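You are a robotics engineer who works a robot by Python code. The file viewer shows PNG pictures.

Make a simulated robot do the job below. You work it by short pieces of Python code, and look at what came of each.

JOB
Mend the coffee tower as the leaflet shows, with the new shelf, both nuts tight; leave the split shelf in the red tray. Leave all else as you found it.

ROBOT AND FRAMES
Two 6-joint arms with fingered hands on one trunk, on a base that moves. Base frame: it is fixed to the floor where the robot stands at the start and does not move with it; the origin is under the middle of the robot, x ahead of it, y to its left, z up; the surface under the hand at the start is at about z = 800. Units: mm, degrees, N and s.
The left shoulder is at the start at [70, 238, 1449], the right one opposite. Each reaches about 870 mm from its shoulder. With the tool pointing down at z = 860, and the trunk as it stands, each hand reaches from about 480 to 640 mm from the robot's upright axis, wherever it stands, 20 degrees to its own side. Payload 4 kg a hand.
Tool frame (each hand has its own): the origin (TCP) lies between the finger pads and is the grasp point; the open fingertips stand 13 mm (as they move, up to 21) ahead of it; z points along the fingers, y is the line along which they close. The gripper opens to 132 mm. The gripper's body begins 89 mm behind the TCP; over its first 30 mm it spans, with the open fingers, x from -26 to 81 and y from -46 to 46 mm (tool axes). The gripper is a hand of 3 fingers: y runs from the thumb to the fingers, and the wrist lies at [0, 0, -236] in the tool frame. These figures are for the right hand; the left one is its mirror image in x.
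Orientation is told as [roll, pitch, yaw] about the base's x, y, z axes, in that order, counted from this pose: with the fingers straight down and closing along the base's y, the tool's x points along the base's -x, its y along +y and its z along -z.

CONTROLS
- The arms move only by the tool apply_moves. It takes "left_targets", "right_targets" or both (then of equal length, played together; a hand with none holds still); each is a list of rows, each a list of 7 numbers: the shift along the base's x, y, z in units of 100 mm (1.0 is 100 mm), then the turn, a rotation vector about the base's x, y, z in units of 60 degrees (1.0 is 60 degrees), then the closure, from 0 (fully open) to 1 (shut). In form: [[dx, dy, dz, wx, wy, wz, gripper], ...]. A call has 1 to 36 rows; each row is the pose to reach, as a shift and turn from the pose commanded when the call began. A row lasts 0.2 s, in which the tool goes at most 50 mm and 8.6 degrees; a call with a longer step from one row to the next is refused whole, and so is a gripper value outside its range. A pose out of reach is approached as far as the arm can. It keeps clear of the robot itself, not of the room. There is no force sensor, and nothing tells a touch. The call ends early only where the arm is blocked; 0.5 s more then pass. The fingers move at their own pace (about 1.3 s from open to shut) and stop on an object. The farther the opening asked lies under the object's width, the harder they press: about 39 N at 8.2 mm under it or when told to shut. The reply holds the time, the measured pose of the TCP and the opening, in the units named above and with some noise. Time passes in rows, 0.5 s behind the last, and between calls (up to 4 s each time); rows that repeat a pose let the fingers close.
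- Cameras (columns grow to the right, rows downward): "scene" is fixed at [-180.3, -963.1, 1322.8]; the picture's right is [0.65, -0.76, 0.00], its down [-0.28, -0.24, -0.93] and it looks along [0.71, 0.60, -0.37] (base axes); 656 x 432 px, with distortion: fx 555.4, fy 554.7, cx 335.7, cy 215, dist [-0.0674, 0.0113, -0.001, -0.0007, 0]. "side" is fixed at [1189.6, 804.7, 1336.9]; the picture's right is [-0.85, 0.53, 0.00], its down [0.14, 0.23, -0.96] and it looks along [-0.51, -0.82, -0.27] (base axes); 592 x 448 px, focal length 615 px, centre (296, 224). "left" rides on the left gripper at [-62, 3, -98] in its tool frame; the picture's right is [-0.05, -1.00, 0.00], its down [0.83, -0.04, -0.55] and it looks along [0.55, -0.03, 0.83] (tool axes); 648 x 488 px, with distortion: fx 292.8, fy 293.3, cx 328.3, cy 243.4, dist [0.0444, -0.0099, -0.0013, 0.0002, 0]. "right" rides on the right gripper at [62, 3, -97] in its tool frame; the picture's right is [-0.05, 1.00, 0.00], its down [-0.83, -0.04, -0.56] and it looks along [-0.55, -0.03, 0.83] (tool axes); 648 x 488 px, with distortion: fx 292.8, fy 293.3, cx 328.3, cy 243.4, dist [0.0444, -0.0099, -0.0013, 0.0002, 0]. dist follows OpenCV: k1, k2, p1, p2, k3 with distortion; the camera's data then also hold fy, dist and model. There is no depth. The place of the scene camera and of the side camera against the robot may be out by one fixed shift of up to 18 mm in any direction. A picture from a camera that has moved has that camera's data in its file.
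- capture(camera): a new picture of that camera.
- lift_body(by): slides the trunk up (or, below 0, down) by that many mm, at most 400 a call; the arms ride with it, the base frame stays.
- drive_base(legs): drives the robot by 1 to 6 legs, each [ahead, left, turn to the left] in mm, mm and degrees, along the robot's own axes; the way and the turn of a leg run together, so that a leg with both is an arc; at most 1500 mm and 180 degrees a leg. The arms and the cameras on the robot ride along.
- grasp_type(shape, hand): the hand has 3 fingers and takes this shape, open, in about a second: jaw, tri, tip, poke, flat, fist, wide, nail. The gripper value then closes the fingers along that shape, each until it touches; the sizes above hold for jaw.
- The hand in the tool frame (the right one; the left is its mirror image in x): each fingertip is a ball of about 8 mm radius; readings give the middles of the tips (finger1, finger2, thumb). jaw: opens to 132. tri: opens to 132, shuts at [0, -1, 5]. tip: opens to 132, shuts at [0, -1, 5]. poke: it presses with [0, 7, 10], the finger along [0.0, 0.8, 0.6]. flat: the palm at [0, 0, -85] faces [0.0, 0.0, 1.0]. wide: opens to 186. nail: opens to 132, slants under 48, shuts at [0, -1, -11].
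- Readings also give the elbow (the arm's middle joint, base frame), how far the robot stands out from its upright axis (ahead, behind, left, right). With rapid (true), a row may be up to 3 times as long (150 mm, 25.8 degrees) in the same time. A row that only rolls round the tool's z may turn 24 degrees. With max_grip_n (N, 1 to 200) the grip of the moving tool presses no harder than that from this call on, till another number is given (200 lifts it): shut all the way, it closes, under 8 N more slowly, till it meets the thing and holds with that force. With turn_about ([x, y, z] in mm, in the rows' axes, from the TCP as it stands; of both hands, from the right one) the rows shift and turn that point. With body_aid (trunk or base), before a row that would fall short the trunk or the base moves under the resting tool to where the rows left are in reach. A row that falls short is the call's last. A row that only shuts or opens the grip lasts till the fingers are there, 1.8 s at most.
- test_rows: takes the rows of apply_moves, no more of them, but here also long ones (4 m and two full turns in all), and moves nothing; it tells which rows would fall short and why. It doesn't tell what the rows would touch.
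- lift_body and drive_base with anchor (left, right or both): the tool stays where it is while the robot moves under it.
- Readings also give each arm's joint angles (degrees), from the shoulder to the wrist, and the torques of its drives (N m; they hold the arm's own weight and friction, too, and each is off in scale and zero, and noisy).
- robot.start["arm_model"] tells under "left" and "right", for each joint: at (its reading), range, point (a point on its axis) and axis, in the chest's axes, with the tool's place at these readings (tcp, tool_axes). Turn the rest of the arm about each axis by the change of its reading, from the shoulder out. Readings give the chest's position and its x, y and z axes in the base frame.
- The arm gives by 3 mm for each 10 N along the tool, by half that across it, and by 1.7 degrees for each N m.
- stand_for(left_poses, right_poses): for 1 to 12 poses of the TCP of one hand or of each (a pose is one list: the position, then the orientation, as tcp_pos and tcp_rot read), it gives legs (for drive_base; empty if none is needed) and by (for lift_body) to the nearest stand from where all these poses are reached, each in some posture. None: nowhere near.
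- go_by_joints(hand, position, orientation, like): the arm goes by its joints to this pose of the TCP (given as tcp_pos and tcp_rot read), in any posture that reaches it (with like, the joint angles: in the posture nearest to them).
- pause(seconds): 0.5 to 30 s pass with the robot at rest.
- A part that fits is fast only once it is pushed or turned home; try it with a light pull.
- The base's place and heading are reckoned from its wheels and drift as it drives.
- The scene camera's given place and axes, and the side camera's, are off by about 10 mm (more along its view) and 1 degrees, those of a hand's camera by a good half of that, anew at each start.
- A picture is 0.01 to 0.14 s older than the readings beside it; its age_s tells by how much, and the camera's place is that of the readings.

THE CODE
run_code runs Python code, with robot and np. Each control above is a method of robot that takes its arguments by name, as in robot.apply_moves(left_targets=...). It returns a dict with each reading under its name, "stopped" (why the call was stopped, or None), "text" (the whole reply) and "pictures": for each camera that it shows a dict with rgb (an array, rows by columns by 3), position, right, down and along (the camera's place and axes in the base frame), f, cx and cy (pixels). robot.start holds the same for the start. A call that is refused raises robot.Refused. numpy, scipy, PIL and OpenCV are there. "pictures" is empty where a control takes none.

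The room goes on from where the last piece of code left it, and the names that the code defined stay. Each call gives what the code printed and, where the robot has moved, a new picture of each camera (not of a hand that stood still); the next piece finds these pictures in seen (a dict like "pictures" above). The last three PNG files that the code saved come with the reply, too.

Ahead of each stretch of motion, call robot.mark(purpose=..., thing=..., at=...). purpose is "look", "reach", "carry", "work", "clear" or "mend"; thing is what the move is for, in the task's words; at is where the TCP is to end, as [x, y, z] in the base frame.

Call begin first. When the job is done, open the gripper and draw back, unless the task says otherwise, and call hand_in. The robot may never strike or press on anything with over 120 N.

Request:
begin()

```text
The code runs in /workdir/runs/start0.
clock: 0.0
left_tcp_pos: [544.5, 236.6, 1007.0]
left_tcp_rot: [0.2, 0.0, 0.0]
left_grip_width: 131.6
left_shape: jaw
left_fingertips: [[-11.6, 73.6, 5.1], [12.1, 74.5, 5.0], [0.2, -75.5, 4.5]]
left_joint angles: [25.3, 0.1, 0.0, 83.5, 0.1, -108.8, 90.0]
left_joint torques: [13.26, -1.32, -0.35, 5.88, -0.02, 0.22, 0.17]
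left_elbow: [232.6, 238.0, 1171.5]
right_tcp_pos: [261.1, -810.6, 1076.5]
right_tcp_rot: [0.0, 0.2, -0.1]
right_grip_width: 131.9
right_shape: jaw
right_fingertips: [[12.3, 74.5, 5.7], [-12.1, 74.4, 4.5], [0.9, -75.0, 4.4]]
right_joint angles: [-11.9, 81.0, 0.0, 40.7, 93.4, -75.4, -140.7]
right_joint torques: [1.64, 21.2, -1.3, -1.21, -0.06, 0.08, 0.06]
right_elbow: [88.8, -554.4, 1391.8]
trunk travel left (down, up): [-894.0, 46.0]
robot x, y, heading: [-3.0, -0.6, -0.3]
stands out: [632.0, 235.0, 320.0, 897.0]
chest position: [3.3, -3.2, 1447.7]
chest axes: [[1.0, 0.0, -0.002], [0.0, 1.0, 0.0016], [0.002, -0.0016, 1.0]]
at 0 s; pictures: scene, right, left, side
```

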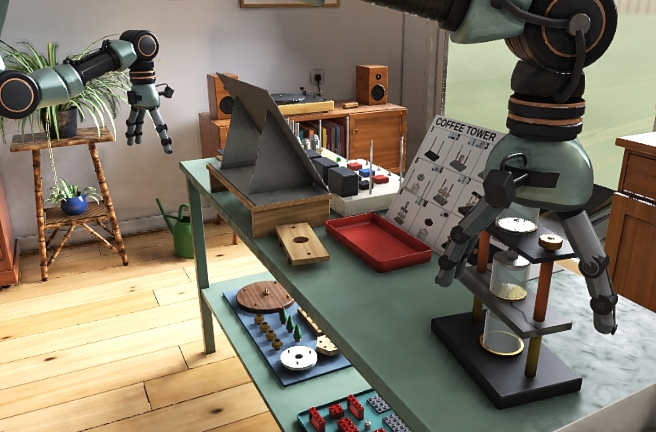

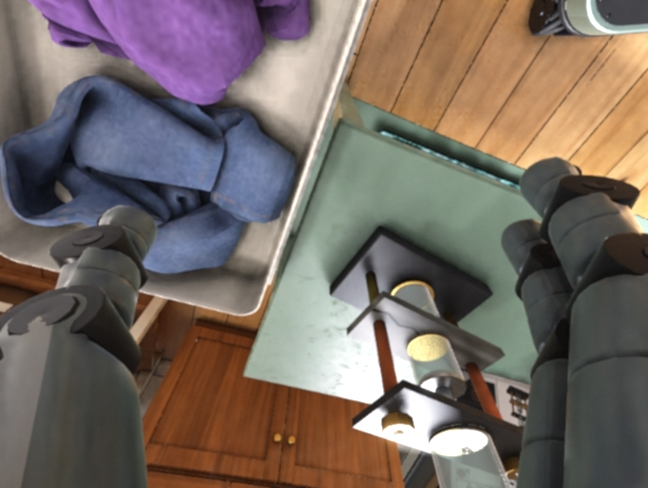

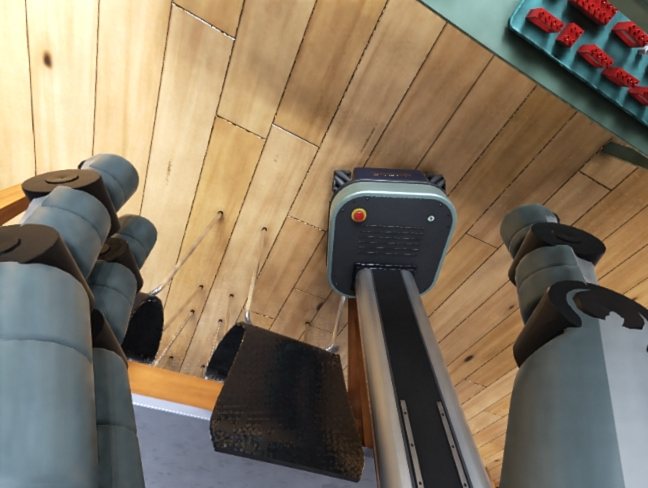

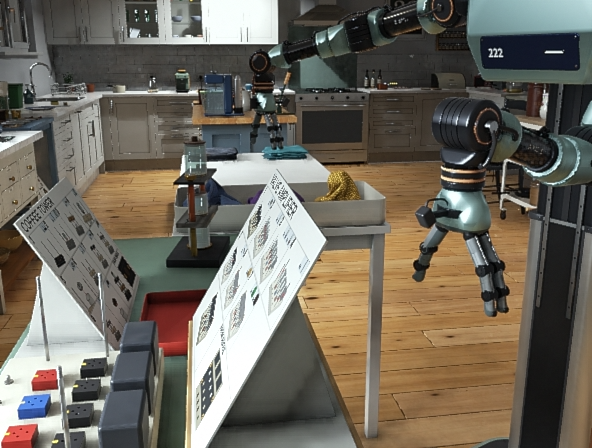

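```python
import numpy as np, cv2
from PIL import Image
S=robot.start
print(S.keys())
for k,p in S['pictures'].items():
    print(k,{a:(b if a!='rgb' else b.shape) for a,b in p.items()})
print(S['arm_model'])
def crop(p,box,s,name):
    im=Image.fromarray(p['rgb'] if isinstance(p,dict) else p).crop(box)
    im=im.resize((int(im.width*s),int(im.height*s)),Image.LANCZOS); im.save(name); return name
P=S['pictures']
crop(P['scene'],(380,100,540,270),6,'a.png')
crop(P['scene'],(400,130,656,432),4,'b.png')
crop(P['scene'],(240,150,460,310),5,'c.png')
```

```text
dict_keys(['stopped', 'text', 'clock', 'left_tcp_pos', 'left_tcp_rot', 'left_grip_width', 'left_shape', 'left_fingertips', 'left_joint angles', 'left_joint torques', 'left_elbow', 'right_tcp_pos', 'right_tcp_rot', 'right_grip_width', 'right_shape', 'right_fingertips', 'right_joint angles', 'right_joint torques', 'right_elbow', 'trunk travel left (down, up)', 'robot x, y, heading', 'stands out', 'chest position', 'chest axes', 'pictures', 'arm_model'])
scene {'position': array([-180.3, -963.1, 1322.8]), 'right': array([ 0.6458, -0.7635,  0.    ]), 'down': array([-0.2816, -0.2382, -0.9295]), 'along': array([ 0.7096,  0.6003, -0.3689]), 'f': 555.4, 'cx': 335.7, 'cy': 215.0, 'fy': 554.7, 'dist': array([-0.0674,  0.0113, -0.001 , -0.0007,  0.    ]), 'model': 'radial', 'age_s': 0.078, 'rgb': (432, 656, 3)}
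right {'position': array([ 200.9, -808.4, 1174.7]), 'right': array([5.170e-02, 9.987e-01, 9.000e-04]), 'down': array([ 0.8309, -0.0435,  0.5547]), 'along': array([ 0.554 , -0.0279, -0.8321]), 'f': 292.8, 'cx': 328.3, 'cy': 243.4, 'fy': 293.3, 'dist': array([ 0.0444, -0.0099, -0.0013,  0.0002,  0.    ]), 'model': 'radial', 'age_s': 0.026, 'rgb': (488, 648, 3)}
left {'position': array([ 606.7,  239.1, 1105. ]), 'right': array([ 5.070e-02, -9.988e-01, -9.000e-04]), 'down': array([-0.8297, -0.0426,  0.5566]), 'along': array([-0.556 , -0.0275, -0.8307]), 'f': 292.8, 'cx': 328.3, 'cy': 243.4, 'fy': 293.3, 'dist': array([ 0.0444, -0.0099, -0.0013,  0.0002,  0.    ]), 'model': 'radial', 'age_s': 0.042, 'rgb': (488, 648, 3)}
side {'position': array([1189.6,  804.7, 1336.9]), 'right': array([-0.8477,  0.5306,  0.    ]), 'down': array([ 0.1418,  0.2266, -0.9636]), 'along': array([-0.5112, -0.8168, -0.2673]), 'f': 615.4, 'cx': 296.0, 'cy': 224.0, 'age_s': 0.075, 'rgb': (448, 592, 3)}
{'left': {'at': [25.32, 0.11, 0.0, 83.5, 0.13, -108.76, 89.99], 'range': [[-66.0, 170.0], [-23.0, 147.0], [0.0, 0.0], [2.0, 144.0], [-164.0, 164.0], [-115.0, 115.0], [-172.0, 172.0]], 'point': [[67.1, 170.2, 0.3], [67.1, 240.0, 0.2], [108.4, 240.1, -86.7], [231.8, 240.2, -276.5], [337.0, 240.3, -272.0], [539.9, 240.4, -202.4], [540.1, 240.3, -257.4]], 'axis': [[0.0, -1.0, 0.0016], [0.9031, 0.0007, 0.4294], [0.0, 0.0, 0.0], [0.0008, -1.0, 0.0], [-0.9459, -0.0007, -0.3244], [0.0001, -1.0, 0.0021], [-0.003, 0.0021, 1.0]], 'slides': [False, False, False, False, False, False, False], 'tcp': [540.6, 239.9, -438.8], 'tool_axes': [[-1.0, 0.0002, -0.003], [0.0002, 1.0, -0.0021], [0.003, -0.0021, -1.0]]}, 'right': {'at': [-11.91, 81.01, 0.0, 40.68, 93.38, -75.44, -140.7], 'range': [[-66.0, 170.0], [-23.0, 147.0],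 [0.0, 0.0], [2.0, 144.0], [-164.0, 164.0], [-115.0, 115.0], [-172.0, 172.0]], 'point': [[67.1, -165.5, 0.8], [67.1, -235.3, 1.0], [64.1, -330.3, -13.6], [86.2, -552.0, -53.7], [125.3, -646.9, -77.1], [257.0, -807.7, -130.3], [257.1, -807.8, -185.3]], 'axis': [[0.0, -1.0, 0.0016], [-0.9789, 0.0003, 0.2044], [0.0, 0.0, 0.0], [0.2019, -0.1548, 0.9671], [0.6138, -0.7494, -0.2481], [-0.7738, -0.6335, -0.0008], [0.0027, -0.0021, -1.0]], 'slides': [False, False, False, False, False, False, False], 'tcp': [257.6, -808.2, -366.6], 'tool_axes': [[-1.0, -0.0001, -0.0027], [-0.0001, 1.0, -0.0021], [0.0027, -0.0021, -1.0]]}}
at 0 s; pictures: a.png, b.png, c.png
```

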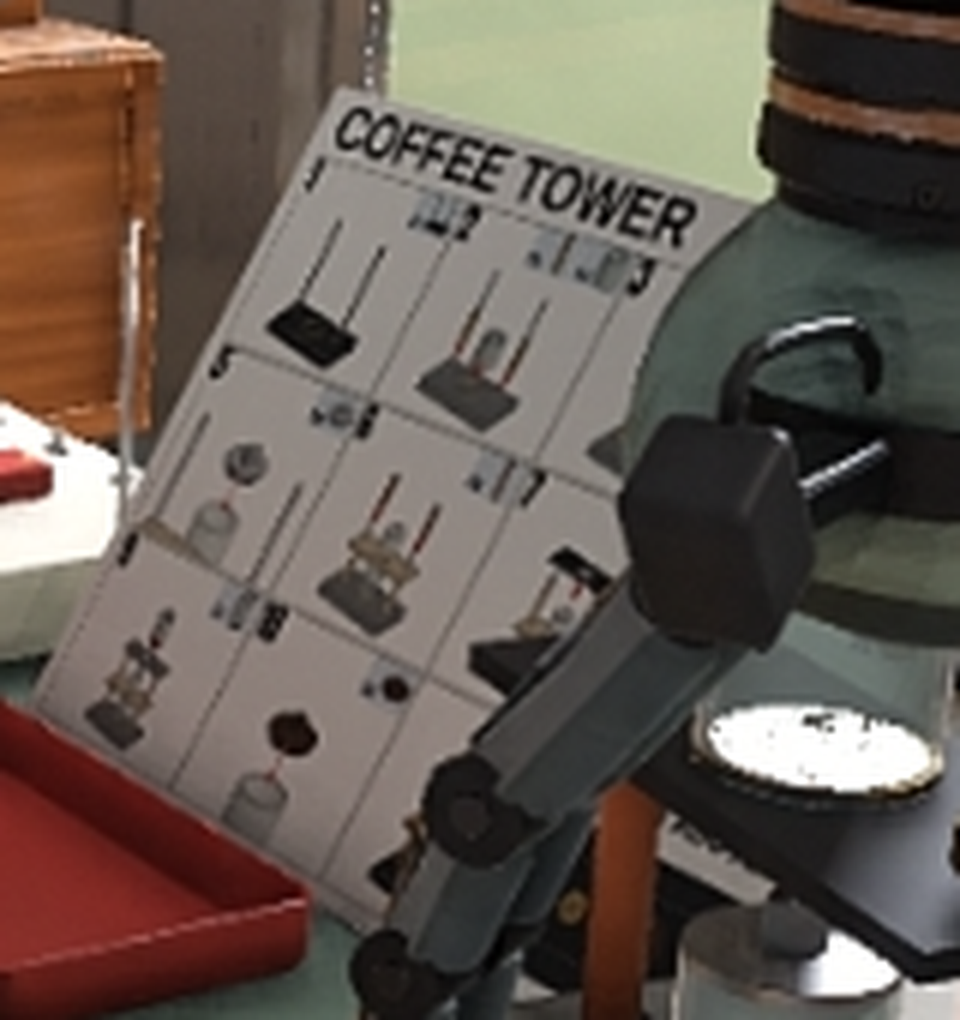

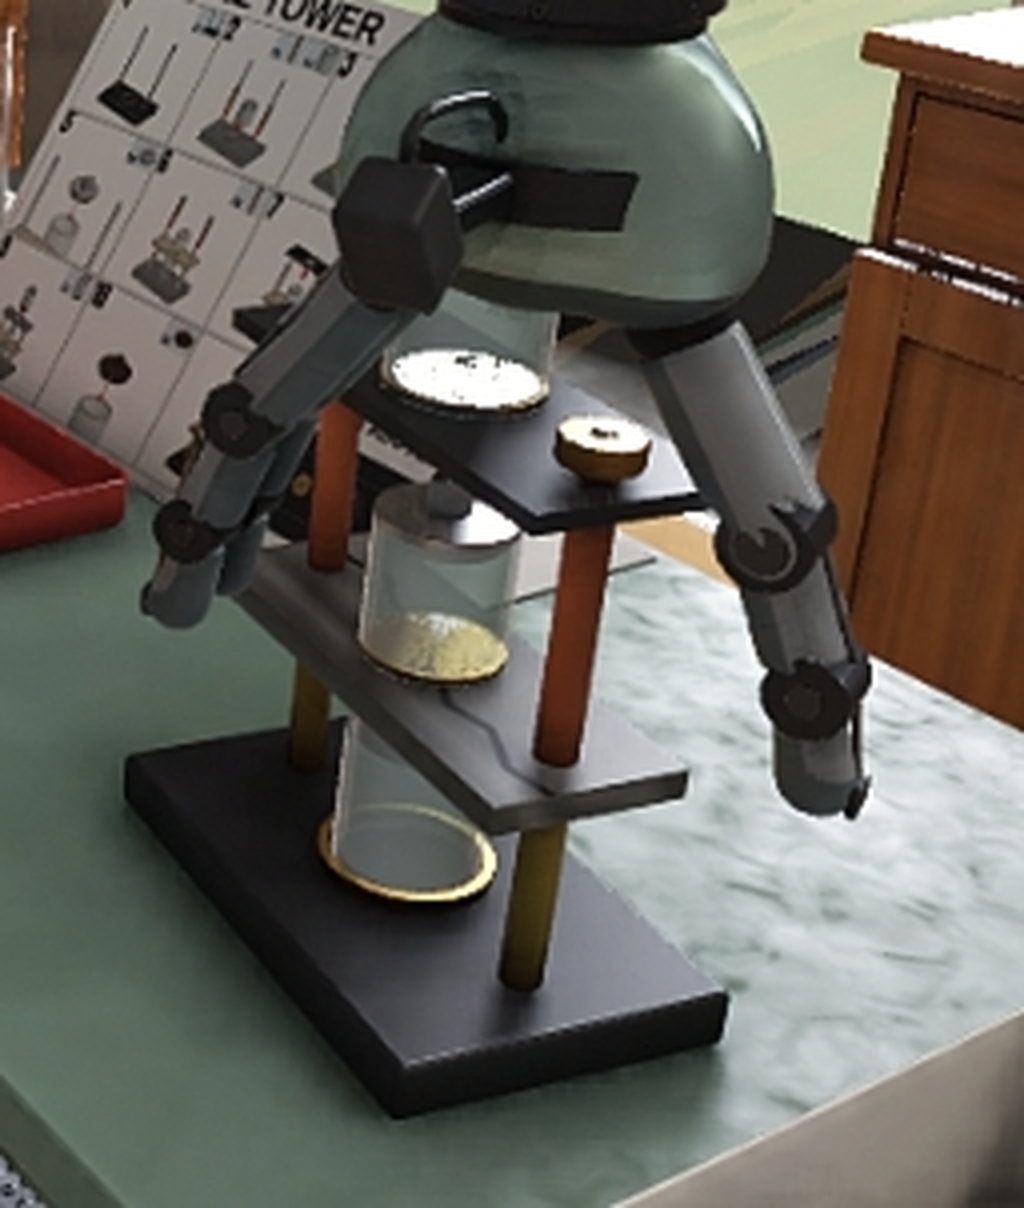

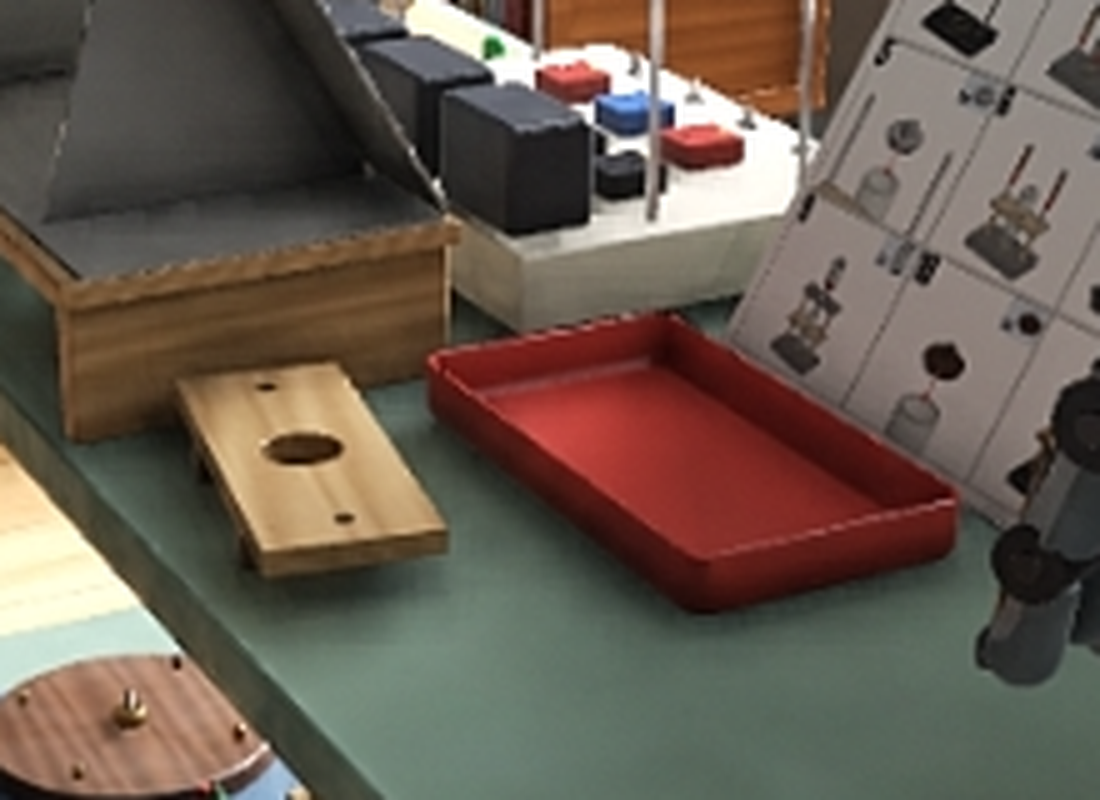

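```python
crop(P['side'],(0,120,260,380),4,'a.png')
crop(P['right'],(310,210,560,488),4,'b.png')
crop(P['side'],(150,130,240,280),7,'c.png')
def ray(p,u,v):
    f=p['f'];fy=p.get('fy',f)
    if 'dist' in p and p['dist'] is not None:
        K=np.array([[f,0,p['cx']],[0,fy,p['cy']],[0,0,1.]])
        x,y=cv2.undistortPointsIter(np.array([[[u,v]]],float),K,np.array(p['dist'],float),None,None,(3,100,1e-9))[0,0]
    else: x,y=(u-p['cx'])/f,(v-p['cy'])/fy
    d=np.array(p['along'])+x*np.array(p['right'])+y*np.array(p['down'])
    return np.array(p['position'],float),d/np.linalg.norm(d)
def onz(p,u,v,z):
    o,d=ray(p,u,v); return o+d*(z-o[2])/d[2]
def proj(p,X):
    X=np.atleast_2d(np.array(X,float))-np.array(p['position'])
    c=np.stack([X@p['right'],X@p['down'],X@p['along']],1)
    f=p['f'];fy=p.get('fy',f)
    K=np.array([[f,0,p['cx']],[0,fy,p['cy']],[0,0,1.]])
    d=np.array(p['dist'],float) if 'dist' in p else np.zeros(5)
    return cv2.projectPoints(c,np.zeros(3),np.zeros(3),K,d)[0][:,0]
def tri(obs):
    A=np.zeros((3,3));b=np.zeros(3);R=[]
    for p,u,v in obs:
        o,d=ray(p,u,v);M=np.eye(3)-np.outer(d,d);A+=M;b+=M@o;R.append((o,M))
    X=np.linalg.solve(A,b)
    return X,[float(np.linalg.norm(M@(X-o))) for o,M in R]
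np.set_printoptions(precision=1,suppress=True)
sc=P['scene'];rh=P['right'];sd=P['side']
print('nut near',tri([(sc,551,238.5),(rh,398,427)]))
print('base corner near',tri([(sc,501,396.5),(rh,381,226)]))
print('base corner',tri([(sc,581.5,378),(rh,331,291)]))
print('base corner',tri([(sc,432,320),(rh,492,294)]))
print('top corner',tri([(sc,534,259.5),(rh,404,381)]))
print('mid corner',tri([(sc,524,332),(rh,384,292)]))
```

```text
nut near (array([ 488.7, -759.7, 1039.5]), [4.131972812200894, 4.13197281220076])
base corner near (array([ 405.9, -750. ,  832. ]), [2.938330202789119, 2.938330202788856])
base corner (array([ 529.2, -820.8,  821.3]), [0.11972553828925116, 0.11972553828931383])
base corner (array([ 590. , -535.9,  777.4]), [4.561017767163861, 4.561017767163729])
top corner (array([ 472.8, -747.7, 1009.1]), [2.1092988684421057, 2.1092988684422425])
mid corner (array([ 451.1, -754. ,  911.1]), [0.7298410957631275, 0.729841095763113])
at 0 s; pictures: a.png, b.png, c.png
```

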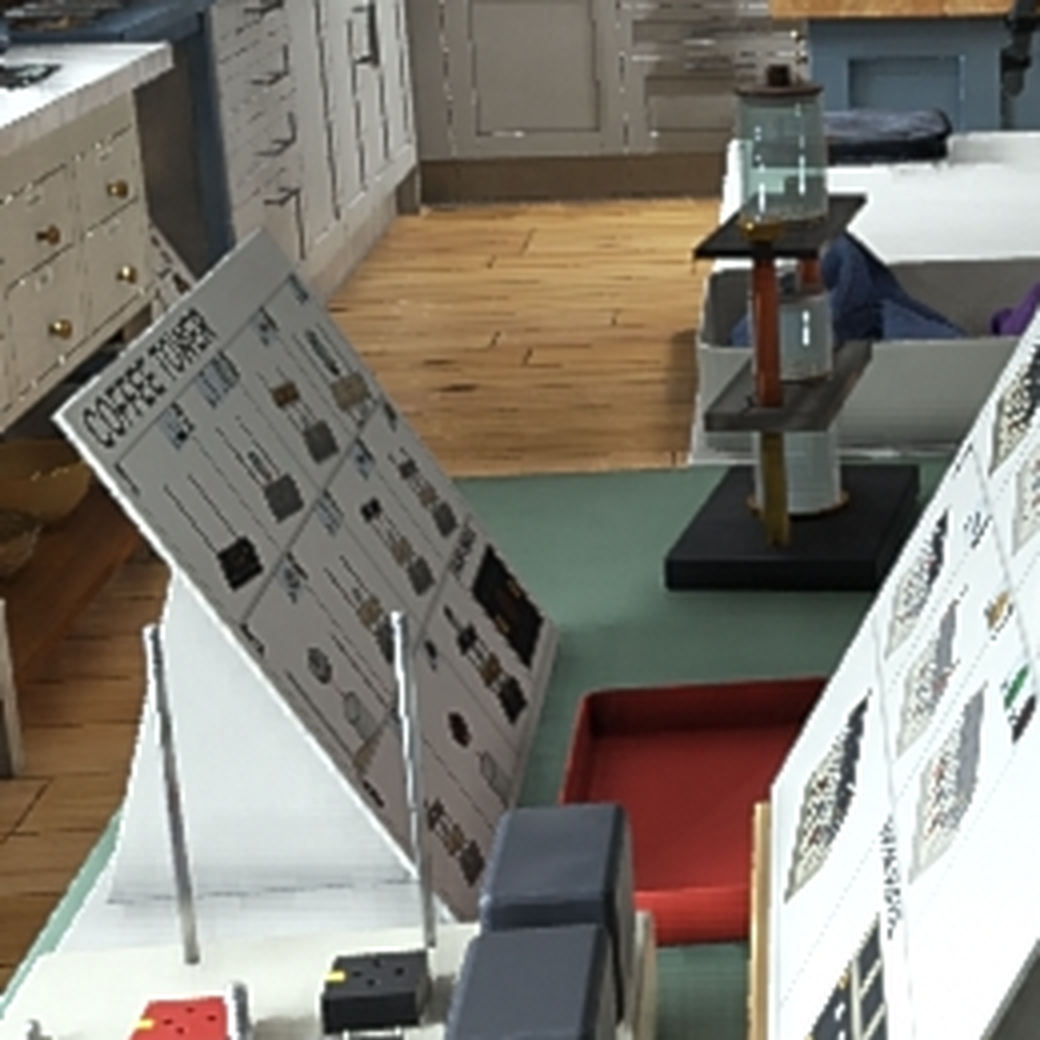

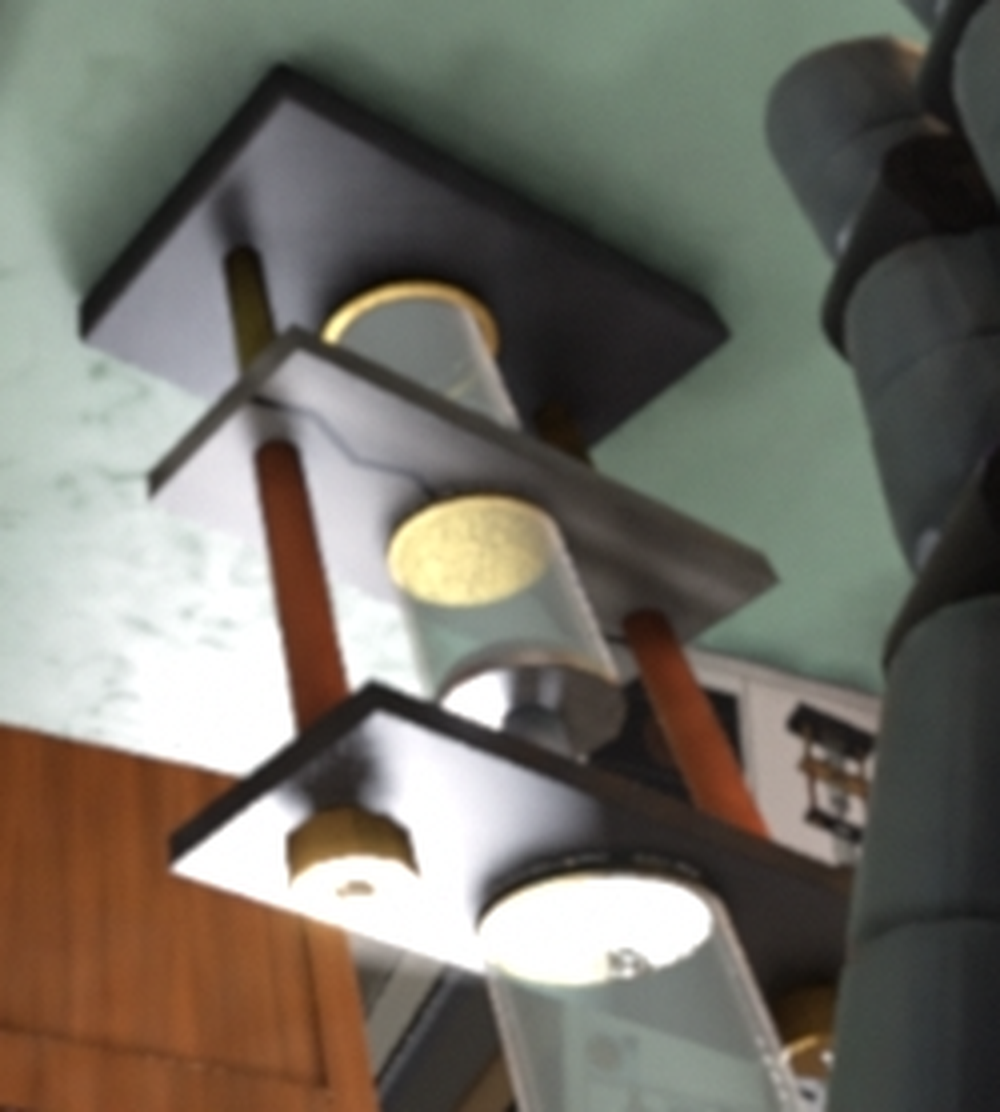

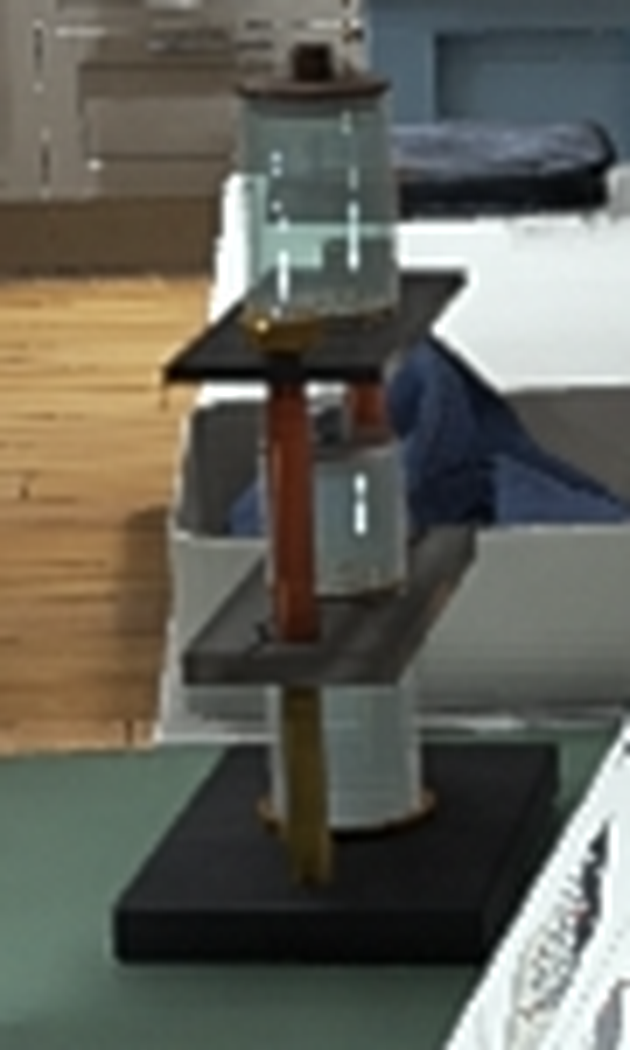

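```python
for n,(u,v,z) in dict(tab_farL=(180,162,800),tab_edge=(300,310,800),tab_edge2=(406,416,800),tab_Redge=(558,428,800),tab_Redge2=(656,384,800),tab_far=(640,297,800),
  shelf1=(275.5,226,825),shelf2=(307,222.5,825),shelf3=(329.5,256,825),shelf4=(292,260.5,825),
  tray1=(325.5,222,830),tray2=(374,212,830),tray3=(432,249,830),tray4=(380,262,830),leafBL=(385,217,800),leafB=(441,255,800),
  box1=(254,238,800),box2=(330,226,800),
  base1=(500,409,800),base2=(581,390,800),base3=(431.5,331,800)).items():
    print(n,onz(sc,u,v,z))
for n,(u,v) in dict(c1=(339,120),c2=(244,375),e=(520,190),b1=(380,226),b2=(331,287)).items(): print(n,onz(rh,u,v,800))
for n,(u,v) in dict(b1=(166.5,267),b2=(219,267),leafBR=(139,285),leafBL=(113,356),tray=(142,358)).items(): print(n,onz(sd,u,v,800))
print('leaf TL',tri([(sc,436.5,114.5),(sd,14,223)]))
print('shelf top c',tri([(sc,534,259.5),(sd,216,169)]))
print('nutnear',tri([(sc,551,238.5),(rh,398,432)]))
print('tank bottom',tri([(sc,516.5,225),(rh,459,442),(sd,195.5,172)]))
print('cup knob',tri([(sc,512,251),(sd,196.5,188)]))
print('base c',tri([(sc,501,396.5),(rh,381,233),(sd,229.5,236.5)]))
print('base c',tri([(sc,432,320),(rh,492,294),(sd,219,260)]))
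print('mid c',tri([(sc,524,332),(rh,384,297),(sd,218,204.5)]))
Image.fromarray(sc['rgb']).resize((1640,1080),Image.LANCZOS).save('a.png')
```

```text
tab_farL [856.4 603.8 800. ]
tab_edge [ 432.6 -361.1  800. ]
tab_edge2 [ 327.4 -657.2  800. ]
tab_Redge [ 434.6 -824.9  800. ]
tab_Redge2 [ 614.4 -906.7  800. ]
tab_far [ 875.  -823.6  800. ]
shelf1 [634.4 -91.3 825. ]
shelf2 [ 697.2 -132.5  825. ]
shelf3 [ 594.9 -290.6  825. ]
shelf4 [ 530.4 -246.6  825. ]
tray1 [ 718.5 -171.6  830. ]
tray2 [ 843.1 -219.7  830. ]
tray3 [ 750.3 -439.2  830. ]
tray4 [ 631.1 -391.8  830. ]
leafBL [ 895.4 -216.5  800. ]
leafB [ 793.  -438.3  800. ]
box1 [593.  -61.4 800. ]
box2 [ 761.  -148.7  800. ]
base1 [ 420.6 -749.1  800. ]
base2 [ 531.3 -823.3  800. ]
base3 [ 525.9 -576.2  800. ]
c1 [ 274.7 -799.1  800. ]
c2 [  782.  -1020.7   800. ]
e [ 377.8 -558.   800. ]
b1 [ 423.6 -743.1  800. ]
b2 [ 539.8 -821.   800. ]
b1 [ 671.5 -659.6  800. ]
b2 [ 555.5 -586.9  800. ]
leafBR [ 773.9 -571.1  800. ]
leafBL [ 930.5 -244.2  800. ]
tray [ 887.8 -208.3  800. ]
leaf TL (array([1060.4, -258. , 1055.7]), [15.438777365172395, 15.438777365172351])
shelf top c (array([ 472.4, -751.6, 1017.4]), [9.768837754249795, 9.76883775424998])
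nutnear (array([ 481.7, -761.8, 1044.6]), [5.9812380128272675, 5.981238012826979])
tank bottom (array([ 559.1, -689.4, 1025.4]), [13.191446036572382, 2.382727349092135, 11.968186056949168])
cup knob (array([ 556.9, -690.7,  982.1]), [12.147632140168291, 12.147632140168271])
base c (array([ 433.2, -747.3,  816.5]), [5.532851528575867, 7.612128308221569, 13.06887531418745])
base c (array([ 552.1, -565.9,  817.2]), [11.866671953643566, 6.715786944379348, 13.525633449386392])
mid c (array([ 463.9, -755.4,  912.2]), [8.31712708477416, 5.163370020747142, 13.390490615789805])
at 0 s; pictures: a.png
```

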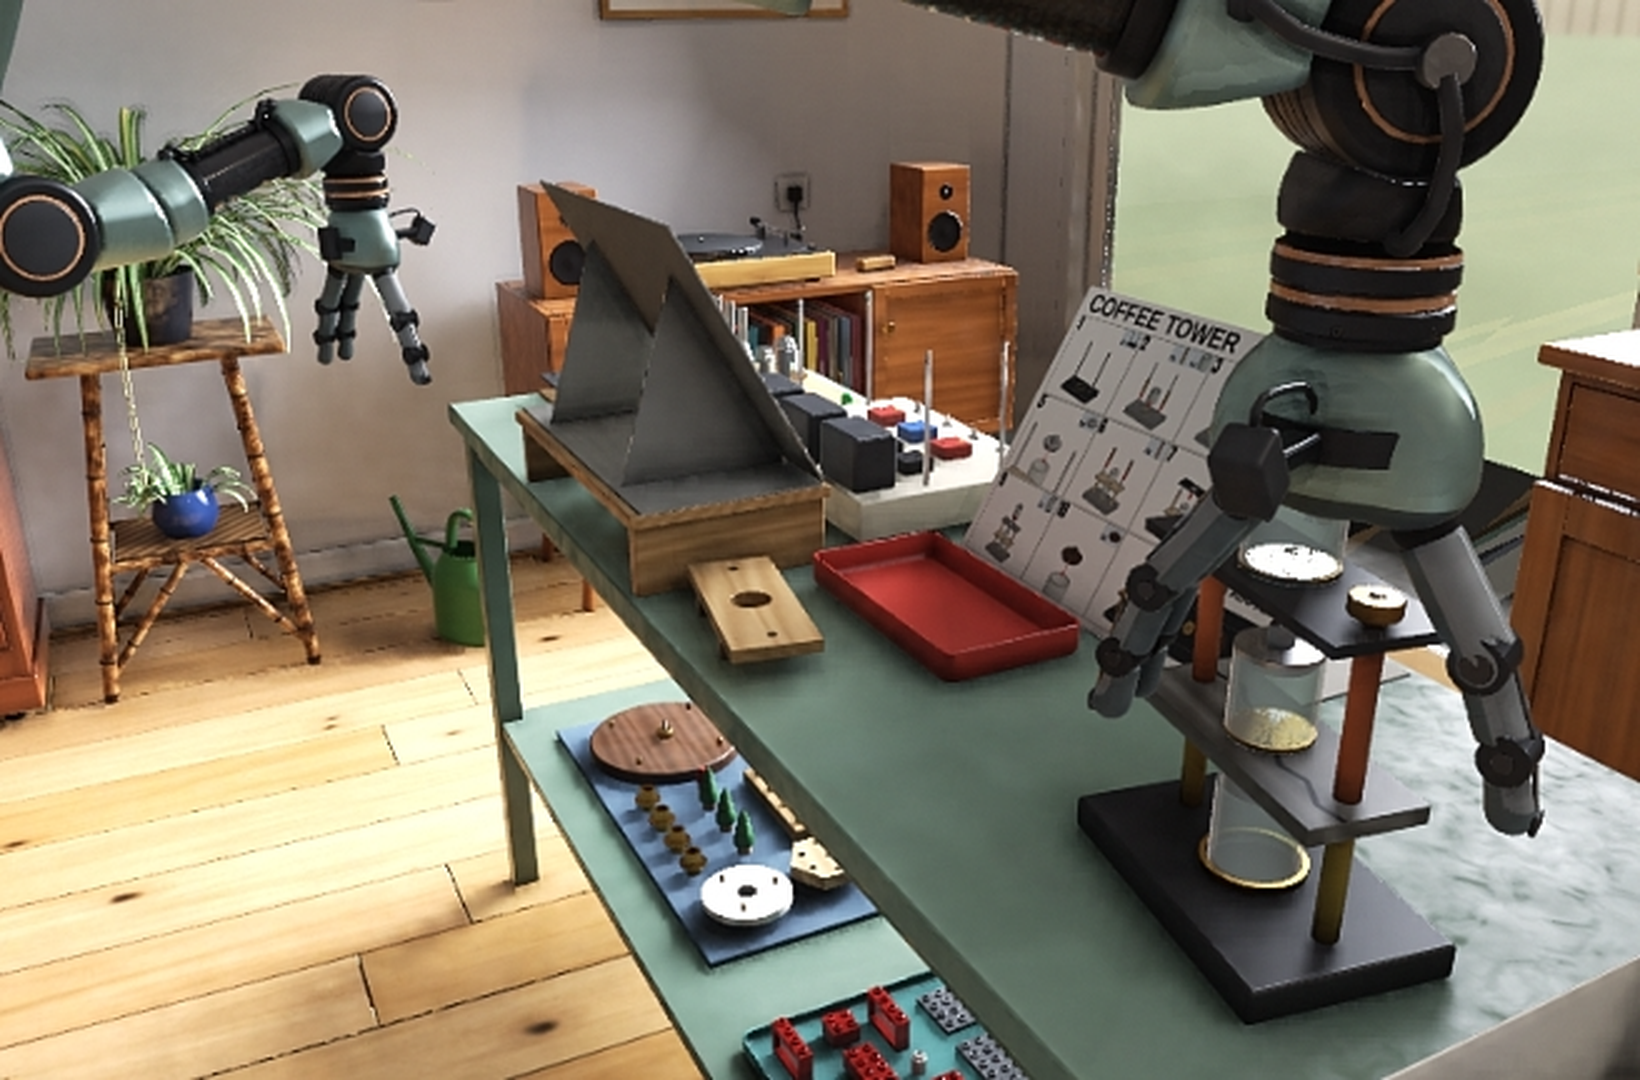

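```python
from scipy.spatial.transform import Rotation as Rot
from scipy.optimize import least_squares
AM=S['arm_model']
R0=np.diag([-1.,1,-1])
def rpy2R(r): return Rot.from_euler('xyz',r,degrees=True).as_matrix()@R0
def R2rpy(R): return Rot.from_matrix(R@R0.T).as_euler('xyz',degrees=True)
def rotm(a,t):
    K=np.array([[0,-a[2],a[1]],[a[2],0,-a[0]],[-a[1],a[0],0]]);return np.eye(3)+np.sin(t)*K+(1-np.cos(t))*K@K
def fk(h,q,full=False):
    m=AM[h];R=np.eye(3);t=np.zeros(3);pts=[]
    for i in range(7):
        a=np.array(m['axis'][i]);p=np.array(m['point'][i])
        pts.append(R@p+t)
        if np.linalg.norm(a)<.5: continue
        Ri=rotm(a/np.linalg.norm(a),np.radians(q[i]-m['at'][i]))
        t=R@(p-Ri@p)+t;R=R@Ri
    X=R@np.array(m['tcp'])+t;RR=R@np.array(m['tool_axes']).T
    return (X,RR,pts) if full else (X,RR)
IDX=[0,1,3,4,5,6]
def ik(h,X,R,q0):
    rg=np.array(AM[h]['range'])[IDX]
    def full(z):
        q=np.zeros(7);q[IDX]=z;return q
    def f(z):
        x,r=fk(h,full(z));return np.r_[x-X,Rot.from_matrix(r@R.T).as_rotvec()*300]
    z0=np.clip(np.array(q0,float)[IDX],rg[:,0]+1e-3,rg[:,1]-1e-3)
    s=least_squares(f,z0,bounds=(rg[:,0],rg[:,1]),max_nfev=60)
    return full(s.x),np.linalg.norm(s.fun)
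print(fk('right',S['right_joint angles'],True))
# reach map with tool down, chest frame (free roll)
def ik_pos_dir(h,X,d,q0):
    rg=np.array(AM[h]['range'])[IDX[:5]]
    def full(z):
        q=np.zeros(7);q[IDX[:5]]=z;return q
    def f(z):
        x,r=fk(h,full(z));return np.r_[x-X,(r[:,2]-d)*300]
    z0=np.clip(np.array(q0,float)[IDX[:5]],rg[:,0]+1e-3,rg[:,1]-1e-3)
    s=least_squares(f,z0,bounds=(rg[:,0],rg[:,1]),max_nfev=40)
    return full(s.x),np.linalg.norm(s.fun)
for z in (-680,-580,-450,-330):
    print('z rel chest',z)
    for x in range(750,249,-50):
        s=''
        for y in range(100,-851,-50):
            q,e=ik_pos_dir('right',np.array([x,y,z]),np.array([0,0,-1.]),[20,max(0,(-y-238)/8),0,70,max(0,(-y-238)/8),-90,0])
            s+=(' %4d'%q[5] if e<1 else '    .')
        print(x,s)
    print('   ',''.join(' %4d'%y for y in range(100,-851,-50)))
lf=P['left']
print('leg',onz(sd,372,436,0),'tub',onz(rh,370,0,930),onz(rh,258,314,930),onz(sd,175,206,930),onz(sd,385,198,930),onz(sd,390,226,830))
print('base',onz(lf,335,175,100),onz(lf,445,178,100),onz(lf,390,167,200),onz(lf,390,182,280),onz(lf,328,240,280),onz(lf,456,235,280))
```

```text
(array([ 257.9, -808.1, -366.7]), array([[-1., -0.,  0.],
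       [-0.,  1., -0.],
       [-0., -0., -1.]]), [array([  67.1, -165.5,    0.8]), array([  67.1, -235.3,    1. ]), array([  64.1, -330.3,  -13.6]), array([  86.2, -552. ,  -53.8]), array([ 125.3, -646.9,  -77.2]), array([ 257.1, -807.6, -130.4]), array([ 257.2, -807.7, -185.4])])
z rel chest -680
750     .    .    .    .    .    .    .    .    .    .    .    .    .    .    .    .    .    .    .    .
700     .    .    .    .    .    .    .    .    .    .    .    .    .    .    .    .    .    .    .    .
650     .    .    .    .    .    .    .    .    .    .    .    .    .    .    .    .    .    .    .    .
600     .    .    .    .    .    .    .    .    .    .    .    .    .    .    .    .    .    .    .    .
550     .    .    .    .    .    .    .    .    .    .    .    .    .    .    .    .    .    .    .    .
500     .    .    .    .  -56  -61  -63  -63  -62  -59    .    .    .    .    .    .    .    .    .    .
450     .    .  -57  -63  -66  -68  -69  -69  -68  -67  -64  -60    .    .    .    .    .    .    .    .
400     .    .    .  -66  -68  -70  -71  -72  -71  -69  -67  -64  -61  -51    .    .    .    .    .    .
350     .    .    .    .  -69  -71  -72  -72  -71  -70  -67  -65  -62  -58    .    .    .    .    .    .
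300     .    .    .    .  -67  -69  -71  -71  -70  -68  -66  -63  -60  -57  -55    .    .    .    .    .
250     .    .    .    .  -64  -67  -68  -69  -68  -65  -62  -59  -56  -54  -53  -50    .    .    .    .
      100   50    0  -50 -100 -150 -200 -250 -300 -350 -400 -450 -500 -550 -600 -650 -700 -750 -800 -850
z rel chest -580
750     .    .    .    .    .    .    .    .    .    .    .    .    .    .    .    .    .    .    .    .
700     .    .    .    .    .    .    .    .    .    .    .    .    .    .    .    .    .    .    .    .
650     .    .    .    .    .    .    .    .    .    .    .    .    .    .    .    .    .    .    .    .
600     .    .    .    .    .    .  -68  -68  -65    .    .    .    .    .    .    .    .    .    .    .
550     .    .  -64  -74  -78  -80  -81  -81  -81  -79  -76  -70    .    .    .    .    .    .    .    .
500     .    .    .  -81  -83  -85  -86  -87  -86  -84  -82  -79  -75  -66    .    .    .    .    .    .
450     .    .    .    .  -86  -88  -89  -89  -89  -87  -84  -81  -78  -74  -68    .    .    .    .    .
400     .    .    .    .  -86  -89  -90  -91  -90  -87  -84  -81  -77  -75  -72  -66    .    .    .    .
350     .    .    .    .    .  -88  -90  -90  -89  -86  -82  -78  -74  -71  -69  -68    .    .    .    .
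300     .    .    .    .    .  -85  -88  -89  -87  -83  -77  -72  -67  -64  -63  -64  -64    .    .    .
250     .    .    .    .    .  -81  -85  -86  -83  -78  -71  -64  -58  -54  -54  -56  -60    .    .    .
      100   50    0  -50 -100 -150 -200 -250 -300 -350 -400 -450 -500 -550 -600 -650 -700 -750 -800 -850
z rel chest -450
750     .    .    .    .    .    .    .    .    .    .    .    .    .    .    .    .    .    .    .    .
700     .    .    .    .    .    .    .    .    .    .    .    .    .    .    .    .    .    .    .    .
650     .    .    .    .  -81  -86  -88  -88  -87  -84    .    .    .    .    .    .    .    .    .    .
600     .    .    .  -93  -96  -98  -99  -99  -98  -97  -94  -90  -83    .    .    .    .    .    .    .
550     .    .    .    . -102 -104 -105 -105 -105 -103 -100  -97  -93  -88    .    .    .    .    .    .
500     .    .    .    . -105 -108 -109 -110 -109 -106 -103 -100  -96  -93  -89  -79    .    .    .    .
450     .    .    .    .    . -110 -112 -113 -111 -108 -103  -99  -95  -92  -89  -86  -75    .    .    .
400     .    .    .    .    . -110 -113 -114 -112 -106 -100  -93  -88  -85  -83  -83  -83    .    .    .
350     .    .    .    .    .    . -113 -114 -110 -102  -91  -81  -71  -66  -67  -72  -77  -79    .    .
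300     .    .    .    .    .    . -111 -113 -106  -92  -73    .    .    .    .    .  -59  -73    .    .
250     .    .    .    .    .    . -106 -109  -99  -74    .    .    .    .    .    .    .  -54  -73    .
      100   50    0  -50 -100 -150 -200 -250 -300 -350 -400 -450 -500 -550 -600 -650 -700 -750 -800 -850
z rel chest -330
750     .    .    .    .    .    .    .    .    .    .    .    .    .    .    .    .    .    .    .    .
700     .    .    .    .    .    .    .    .    .    .    .    .    .    .    .    .    .    .    .    .
650     .    .  -92 -100 -104 -107 -108 -108 -107 -105 -102  -96    .    .    .    .    .    .    .    .
600     .    .    . -111 -114    .    .    .    . -114 -112 -109 -104  -97    .    .    .    .    .    .
550     .    .    .    .    .    .    .    .    .    .    . -114 -111 -106 -101    .    .    .    .    .
500     .    .    .    .    .    .    .    .    .    .    .    . -112 -108 -105 -101    .    .    .    .
450     .    .    .    .    .    .    .    .    .    .    . -112 -107 -103 -102 -101  -98    .    .    .
400     .    .    .    .    .    .    .    .    .    . -109  -97  -85  -74  -81  -89  -94  -95    .    .
350     .    .    .    .    .    .    .    .    . -107    .    .    .    .    .    .    .  -88  -87    .
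300     .    .    .    .    .    .    .    . -114    .    .    .    .    .    .    .    .    .  -86    .
250     .    .    .    .    .    .    .    .    .    .    .    .    .    .    .    .    .    .    .    .
      100   50    0  -50 -100 -150 -200 -250 -300 -350 -400 -450 -500 -550 -600 -650 -700 -750 -800 -850
leg [ -75.4 -697.2    0. ] tub [ 180.  -780.6  930. ] [ 460.2 -905.4  930. ] [ 596.3 -774.   930. ] [  40.7 -541.5  930. ] [ -10.4 -573.   830. ]
base [227.8 196.8 100. ] [ 234.9 -195.5  100. ] [299.9  29.6 200. ] [282.1  40.3 280. ] [ 68.2 213.5 280. ] [ 109.1 -207.4  280. ]
at 0 s; pictures: none, as the robot has not moved
```

```python
print('holes',onz(sc,293,227.5,828),onz(sc,308.7,253.7,828),onz(sc,300.5,239.7,828))
print('rod feet',onz(sc,530.5,375,822),onz(sc,476.5,321,822),onz(rh,371,275,822),onz(rh,449,315,822),onz(rh,412,294,822),onz(sc,502,344,822))
def Rz(d): return Rot.from_euler('z',d,degrees=True).as_matrix()
def margin(q,h='right'):
    rg=np.array(AM[h]['range'])[IDX[:5]];z=q[IDX[:5]]
    return np.minimum(z-rg[:,0],rg[:,1]-z).min()
T0=np.array([533,-698.]);a0=np.array([.52,.855])
pts={'rodR_lo':(*(T0-75*a0),1000),'rodR_hi':(*(T0-75*a0),1140),'rodL_lo':(*(T0+75*a0),1000),'rodL_hi':(*(T0+75*a0),1140),'c_lo':(*(T0-25*a0),915),'c_hi':(*T0,1150),
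     'shelf':(604,-213,830),'tray':(725,-328,815),'park1':(480,-480,815),'park2':(600,-470,870)}
for bx,by,hd in [(120,-80,0),(100,-120,0),(140,-110,-5),(110,-150,0),(150,-60,-8),(120,-130,-5),(130,-160,-3)]:
    print('--',bx,by,hd,'u0',bx*.924-by*.383)
    for n,p in pts.items():
        cz=1494 if n not in('shelf','tray','park1','park2') else 1400
        X=Rz(-hd)@(np.array(p)-[bx,by,cz]);y=X[1]
        q,e=ik_pos_dir('right',X,np.array([0,0,-1.]),[20,max(0,(-y-238)/8),0,70,max(0,(-y-238)/8),-90,0])
        print('  ',n,X,q[IDX[:5]],round(e,1),round(margin(q)))
```

```text
holes [ 649.2 -133.5  828. ] [ 570.8 -255.   828. ] [ 610.9 -193.6  828. ]
rod feet [ 489.1 -761.2  822. ] [ 569.4 -634.7  822. ] [ 498.2 -756.8  822. ] [ 593.6 -621.5  822. ] [ 541.7 -689.2  822. ] [ 534.8 -696.2  822. ]
-- 120 -80 0 u0 141.52
   rodR_lo [ 374.  -682.1 -494. ] [ 10.4  55.1  50.6  55.8 -77.6] 0.0 37
   rodR_hi [ 374.  -682.1 -354. ] [ -5.3  78.5  70.2  81.  -81.2] 0.0 34
   rodL_lo [ 452.  -553.9 -494. ] [ 14.1  42.6  67.3  41.2 -87.2] 0.0 28
   rodL_hi [ 452.  -553.9 -354. ] [  15.1   55.9   83.7   54.7 -101.6] 0.0 13
   c_lo [ 400.  -639.4 -579. ] [ 22.   42.3  33.5  42.1 -68.7] 0.0 31
   c_hi [ 413. -618. -344.] [  5.   69.9  79.5  69.4 -91.5] 0.0 23
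   shelf [ 484. -133. -570.] [ 13.7 -13.6  73.9 -13.1 -88.1] 0.0 9
   tray [ 605. -248. -585.] [ 51.5   1.1  10.8   0.9 -62.1] 2.5 9
   park1 [ 360. -400. -585.] [ -9.5  28.9  92.   28.9 -82.3] 0.0 33
   park2 [ 480. -390. -530.] [ 13.3  22.   78.5  21.4 -92.8] 0.0 22
-- 100 -120 0 u0 138.36
   rodR_lo [ 394.  -642.1 -494. ] [  8.3  53.2  59.2  53.7 -79.8] 0.0 35
   rodR_hi [ 394.  -642.1 -354. ] [ -1.9  75.   76.9  75.8 -84.9] 0.0 30
   rodL_lo [ 472.  -513.9 -494. ] [ 16.2  37.5  70.   35.9 -90.2] 0.0 25
   rodL_hi [ 472.  -513.9 -354. ] [  19.2   48.5   86.1   47.6 -106.7] 0.0 8
   c_lo [ 420.  -599.4 -579. ] [ 18.3  39.7  43.7  39.7 -72. ] 0.0 42
   c_hi [ 433. -578. -344.] [ 10.2  63.2  83.9  62.4 -97.5] 0.0 17
   shelf [ 504.  -93. -570.] [ 19.  -17.3  65.  -16.3 -85.2] 0.0 6
   tray [ 625. -208. -585.] [ 52.1  -2.4  10.8  -1.5 -61.3] 16.9 9
   park1 [ 380. -360. -585.] [ -5.8  21.4  91.8  21.4 -86. ] 0.0 29
   park2 [ 500. -350. -530.] [ 16.6  15.7  76.6  15.1 -93.8] 0.0 21
-- 140 -110 -5 u0 171.49
   rodR_lo [ 409.5 -618.8 -494. ] [  9.4  50.8  62.2  50.7 -81.7] 0.0 33
   rodR_hi [ 409.5 -618.8 -354. ] [  3.4  69.9  79.4  69.7 -89.8] 0.0 25
   rodL_lo [ 476.  -484.2 -494. ] [ 15.4  34.7  73.9  33.4 -92.2] 0.0 23
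   rodL_hi [ 476.  -484.2 -354. ] [  19.5   44.9   89.7   44.9 -109.4] 0.0 6
   c_lo [ 431.7 -573.9 -579. ] [ 17.2  37.7  48.3  37.6 -73.8] 0.0 41
   c_hi [ 442.8 -551.5 -344. ] [  12.3   59.3   86.9   58.9 -100.9] 0.0 14
   shelf [ 471.2  -62.2 -570. ] [ 12.9 -22.6  71.  -22.  -85.4] 0.0 0
   tray [ 601.8 -166.2 -585. ] [ 51.3  -6.2  10.8  -4.3 -62. ] 3.2 9
   park1 [ 371. -339. -585.] [ -7.6  18.6  94.8  18.5 -87. ] 0.0 28
   park2 [ 489.6 -318.5 -530. ] [ 14.1  12.   81.2  11.8 -95.6] 0.0 19
-- 110 -150 0 u0 159.09
   rodR_lo [ 384.  -612.1 -494. ] [  0.2  55.3  69.7  56.9 -78.9] 0.0 36
   rodR_hi [ 384.  -612.1 -354. ] [-20.7  90.   85.1  91.9 -69.8] 2.5 45
   rodL_lo [ 462.  -483.9 -494. ] [ 12.1  36.4  77.5  35.6 -92. ] 0.0 23
   rodL_hi [ 462.  -483.9 -354. ] [  16.    48.    92.9   48.8 -108. ] 0.0 7
   c_lo [ 410.  -569.4 -579. ] [ 10.3  39.8  56.2  40.9 -74.3] 0.0 41
   c_hi [ 423. -548. -344.] [  4.4  66.3  91.7  66.5 -95.2] 0.0 20
   shelf [ 494.  -63. -570.] [ 17.9 -21.   64.7 -19.9 -84.3] 0.0 2
   tray [ 615. -178. -585.] [ 51.8  -5.1  10.8  -3.4 -61.6] 11.5 9
   park1 [ 370. -330. -585.] [ -7.8  17.1  95.4  17.  -87.5] 0.0 27
   park2 [ 490. -320. -530.] [ 14.2  12.2  81.   12.  -95.5] 0.0 19
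-- 150 -60 -8 u0 161.57999999999998
   rodR_lo [ 438.4 -647.4 -494. ] [ 24.8  46.4  44.   41.8 -81. ] 0.0 34
   rodR_hi [ 438.4 -647.4 -354. ] [ 20.7  59.4  65.5  54.3 -97.3] 0.0 18
   rodL_lo [ 497.8 -509.6 -494. ] [ 22.4  34.1  63.5  31.3 -90.1] 0.0 25
   rodL_hi [ 497.8 -509.6 -354. ] [  25.7   42.9   80.5   40.4 -108.6] 0.0 6
   c_lo [ 458.2 -601.5 -579. ] [ 36.1  35.7  20.4  31.1 -66. ] 0.0 18
   c_hi [ 468.1 -578.5 -344. ] [  22.5   53.4   75.7   49.8 -103.7] 0.0 11
   shelf [ 470.9  -88.3 -570. ] [ 12.  -19.7  73.7 -19.2 -86.8] 0.0 3
   tray [ 606.7 -185.4 -585. ] [ 51.5  -4.5  10.8  -3.  -61.9] 5.2 9
   park1 [ 385.2 -370.  -585. ] [ -4.8  22.6  90.1  22.6 -85.5] 0.0 30
   park2 [ 502.7 -343.4 -530. ] [ 17.   14.7  76.4  14.2 -93.9] 0.0 21
-- 120 -130 -5 u0 160.67000000000002
   rodR_lo [ 427.7 -597.1 -494. ] [ 11.9  47.7  63.4  46.8 -83.8] 0.0 31
   rodR_hi [ 427.7 -597.1 -354. ] [  9.4  63.9  80.4  62.9 -95.2] 0.0 20
   rodL_lo [ 494.2 -462.6 -494. ] [ 18.6  30.7  72.4  29.1 -93.4] 0.0 22
   rodL_hi [ 494.2 -462.6 -354. ] [  23.4   39.1   88.3   38.7 -112.1] 0.0 3
   c_lo [ 449.8 -552.3 -579. ] [ 19.3  35.   48.6  34.2 -74.9] 0.0 40
   c_hi [ 460.9 -529.8 -344. ] [  17.3   53.    86.7   52.3 -105.4] 0.0 10
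   shelf [ 489.4  -40.5 -570. ] [ 18.3 -23.   62.7 -21.5 -83.3] 3.2 0
   tray [ 620.  -144.5 -585. ] [ 51.8  -7.9  10.8  -5.4 -61.2] 18.1 9
   park1 [ 389.1 -317.3 -585. ] [ -4.3  14.   92.7  14.1 -88.5] 0.0 27
   park2 [ 507.8 -296.9 -530. ] [ 17.4   8.4  77.4   8.1 -95.1] 0.0 20
-- 130 -160 -3 u0 181.4
   rodR_lo [ 395.  -582.2 -494. ] [  0.4  52.9  74.3  53.9 -81.1] 0.0 34
   rodR_hi [ 395.  -582.2 -354. ] [-12.   81.9  90.1  82.  -78.1] 0.0 37
   rodL_lo [ 466.2 -450.1 -494. ] [ 11.8  32.6  81.2  32.  -94.5] 0.0 21
   rodL_hi [ 466.2 -450.1 -354. ] [  16.9   42.9   96.4   44.6 -111.7] 0.0 3
   c_lo [ 418.7 -538.2 -579. ] [  9.   37.4  61.4  38.2 -76.3] 0.0 39
   c_hi [ 430.6 -516.2 -344. ] [  7.1  61.2  95.5  62.  -99.9] 0.0 15
   shelf [ 476.1  -28.1 -570. ] [ 17.6 -23.   62.9 -20.3 -83.3] 16.3 0
   tray [ 603.  -136.6 -585. ] [ 51.2  -8.8  10.8  -6.1 -61.8] 7.3 9
   park1 [ 366.3 -301.2 -585. ] [ -8.4  12.2  97.4  12.2 -88.9] 0.0 26
   park2 [ 485.6 -285.  -530. ] [ 13.1   7.3  83.5   7.3 -96.8] 0.0 18
at 0 s; pictures: none, as the robot has not moved
```

```python
import pickle
LOG=[]
last=S
def pose(r,h='right'): return np.array(r[h+'_tcp_pos'],float),rpy2R(r[h+'_tcp_rot'])
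def show(r,h='right'):
    print('t',r['clock'],'stop',r['stopped'],'pos',r[h+'_tcp_pos'],'rot',r[h+'_tcp_rot'],'w',r[h+'_grip_width'],'q',r[h+'_joint angles'],'chest',r['chest position'])
def smooth(n):
    # trapezoid-like easing
    t=np.arange(1,n+1)/n
    return t if n<3 else 0.5*t+0.5*(3*t*t-2*t**3)
robot.mark(purpose='clear',thing='left hand, drawn in before driving up to the table',at=[390,237,950])
rows=[[-1.54*s,0,-0.57*s,0,0,0,0] for s in smooth(5)]
r=robot.apply_moves(left_targets=rows);show(r,'left')
robot.mark(purpose='reach',thing='coffee tower (drive to the table)',at=[373,-885,1076])
r=robot.drive_base(legs=[[115,-75,0]]);print(r['text']);last=r
```

```text
t 2.1 stop None pos [389.9, 237.7, 950.3] rot [0.2, 0.0, 0.0] w 131.6 q [-4.0, 0.4, 0.0, 110.3, 0.4, -106.4, 90.1] chest [1.6, -2.5, 1447.9]
clock: 4.1
left_tcp_pos: [505.0, 163.8, 949.3]
left_tcp_rot: [0.2, 0.0, 0.1]
left_grip_width: 131.6
left_shape: jaw
left_fingertips: [[-11.6, 73.6, 5.1], [12.1, 74.5, 5.0], [0.2, -75.5, 4.5]]
left_joint angles: [-4.1, 0.6, 0.0, 110.4, 0.6, -106.3, 90.2]
left_joint torques: [5.61, -0.56, -0.26, 6.29, 0.06, 0.26, 0.21]
left_elbow: [189.4, 165.8, 1128.3]
right_tcp_pos: [379.7, -887.9, 1077.8]
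right_tcp_rot: [0.1, 0.3, 0.0]
right_grip_width: 131.9
right_shape: jaw
right_fingertips: [[12.3, 74.5, 5.7], [-12.1, 74.4, 4.5], [0.9, -75.0, 4.4]]
right_joint angles: [-11.6, 80.9, 0.0, 40.7, 93.1, -75.7, -140.6]
right_joint torques: [1.52, 21.81, -1.45, -0.91, 0.01, 0.18, -0.04]
right_elbow: [205.4, -629.0, 1394.3]
trunk travel left (down, up): [-894.0, 46.0]
robot x, y, heading: [116.7, -77.0, -0.2]
stands out: [477.0, 257.0, 322.0, 897.0]
chest position: [119.2, -80.1, 1448.0]
chest axes: [[1.0, 0.0023, -0.0018], [-0.0023, 1.0, 0.002], [0.0019, -0.002, 1.0]]
at 4 s; pictures: scene, right, left, side
```

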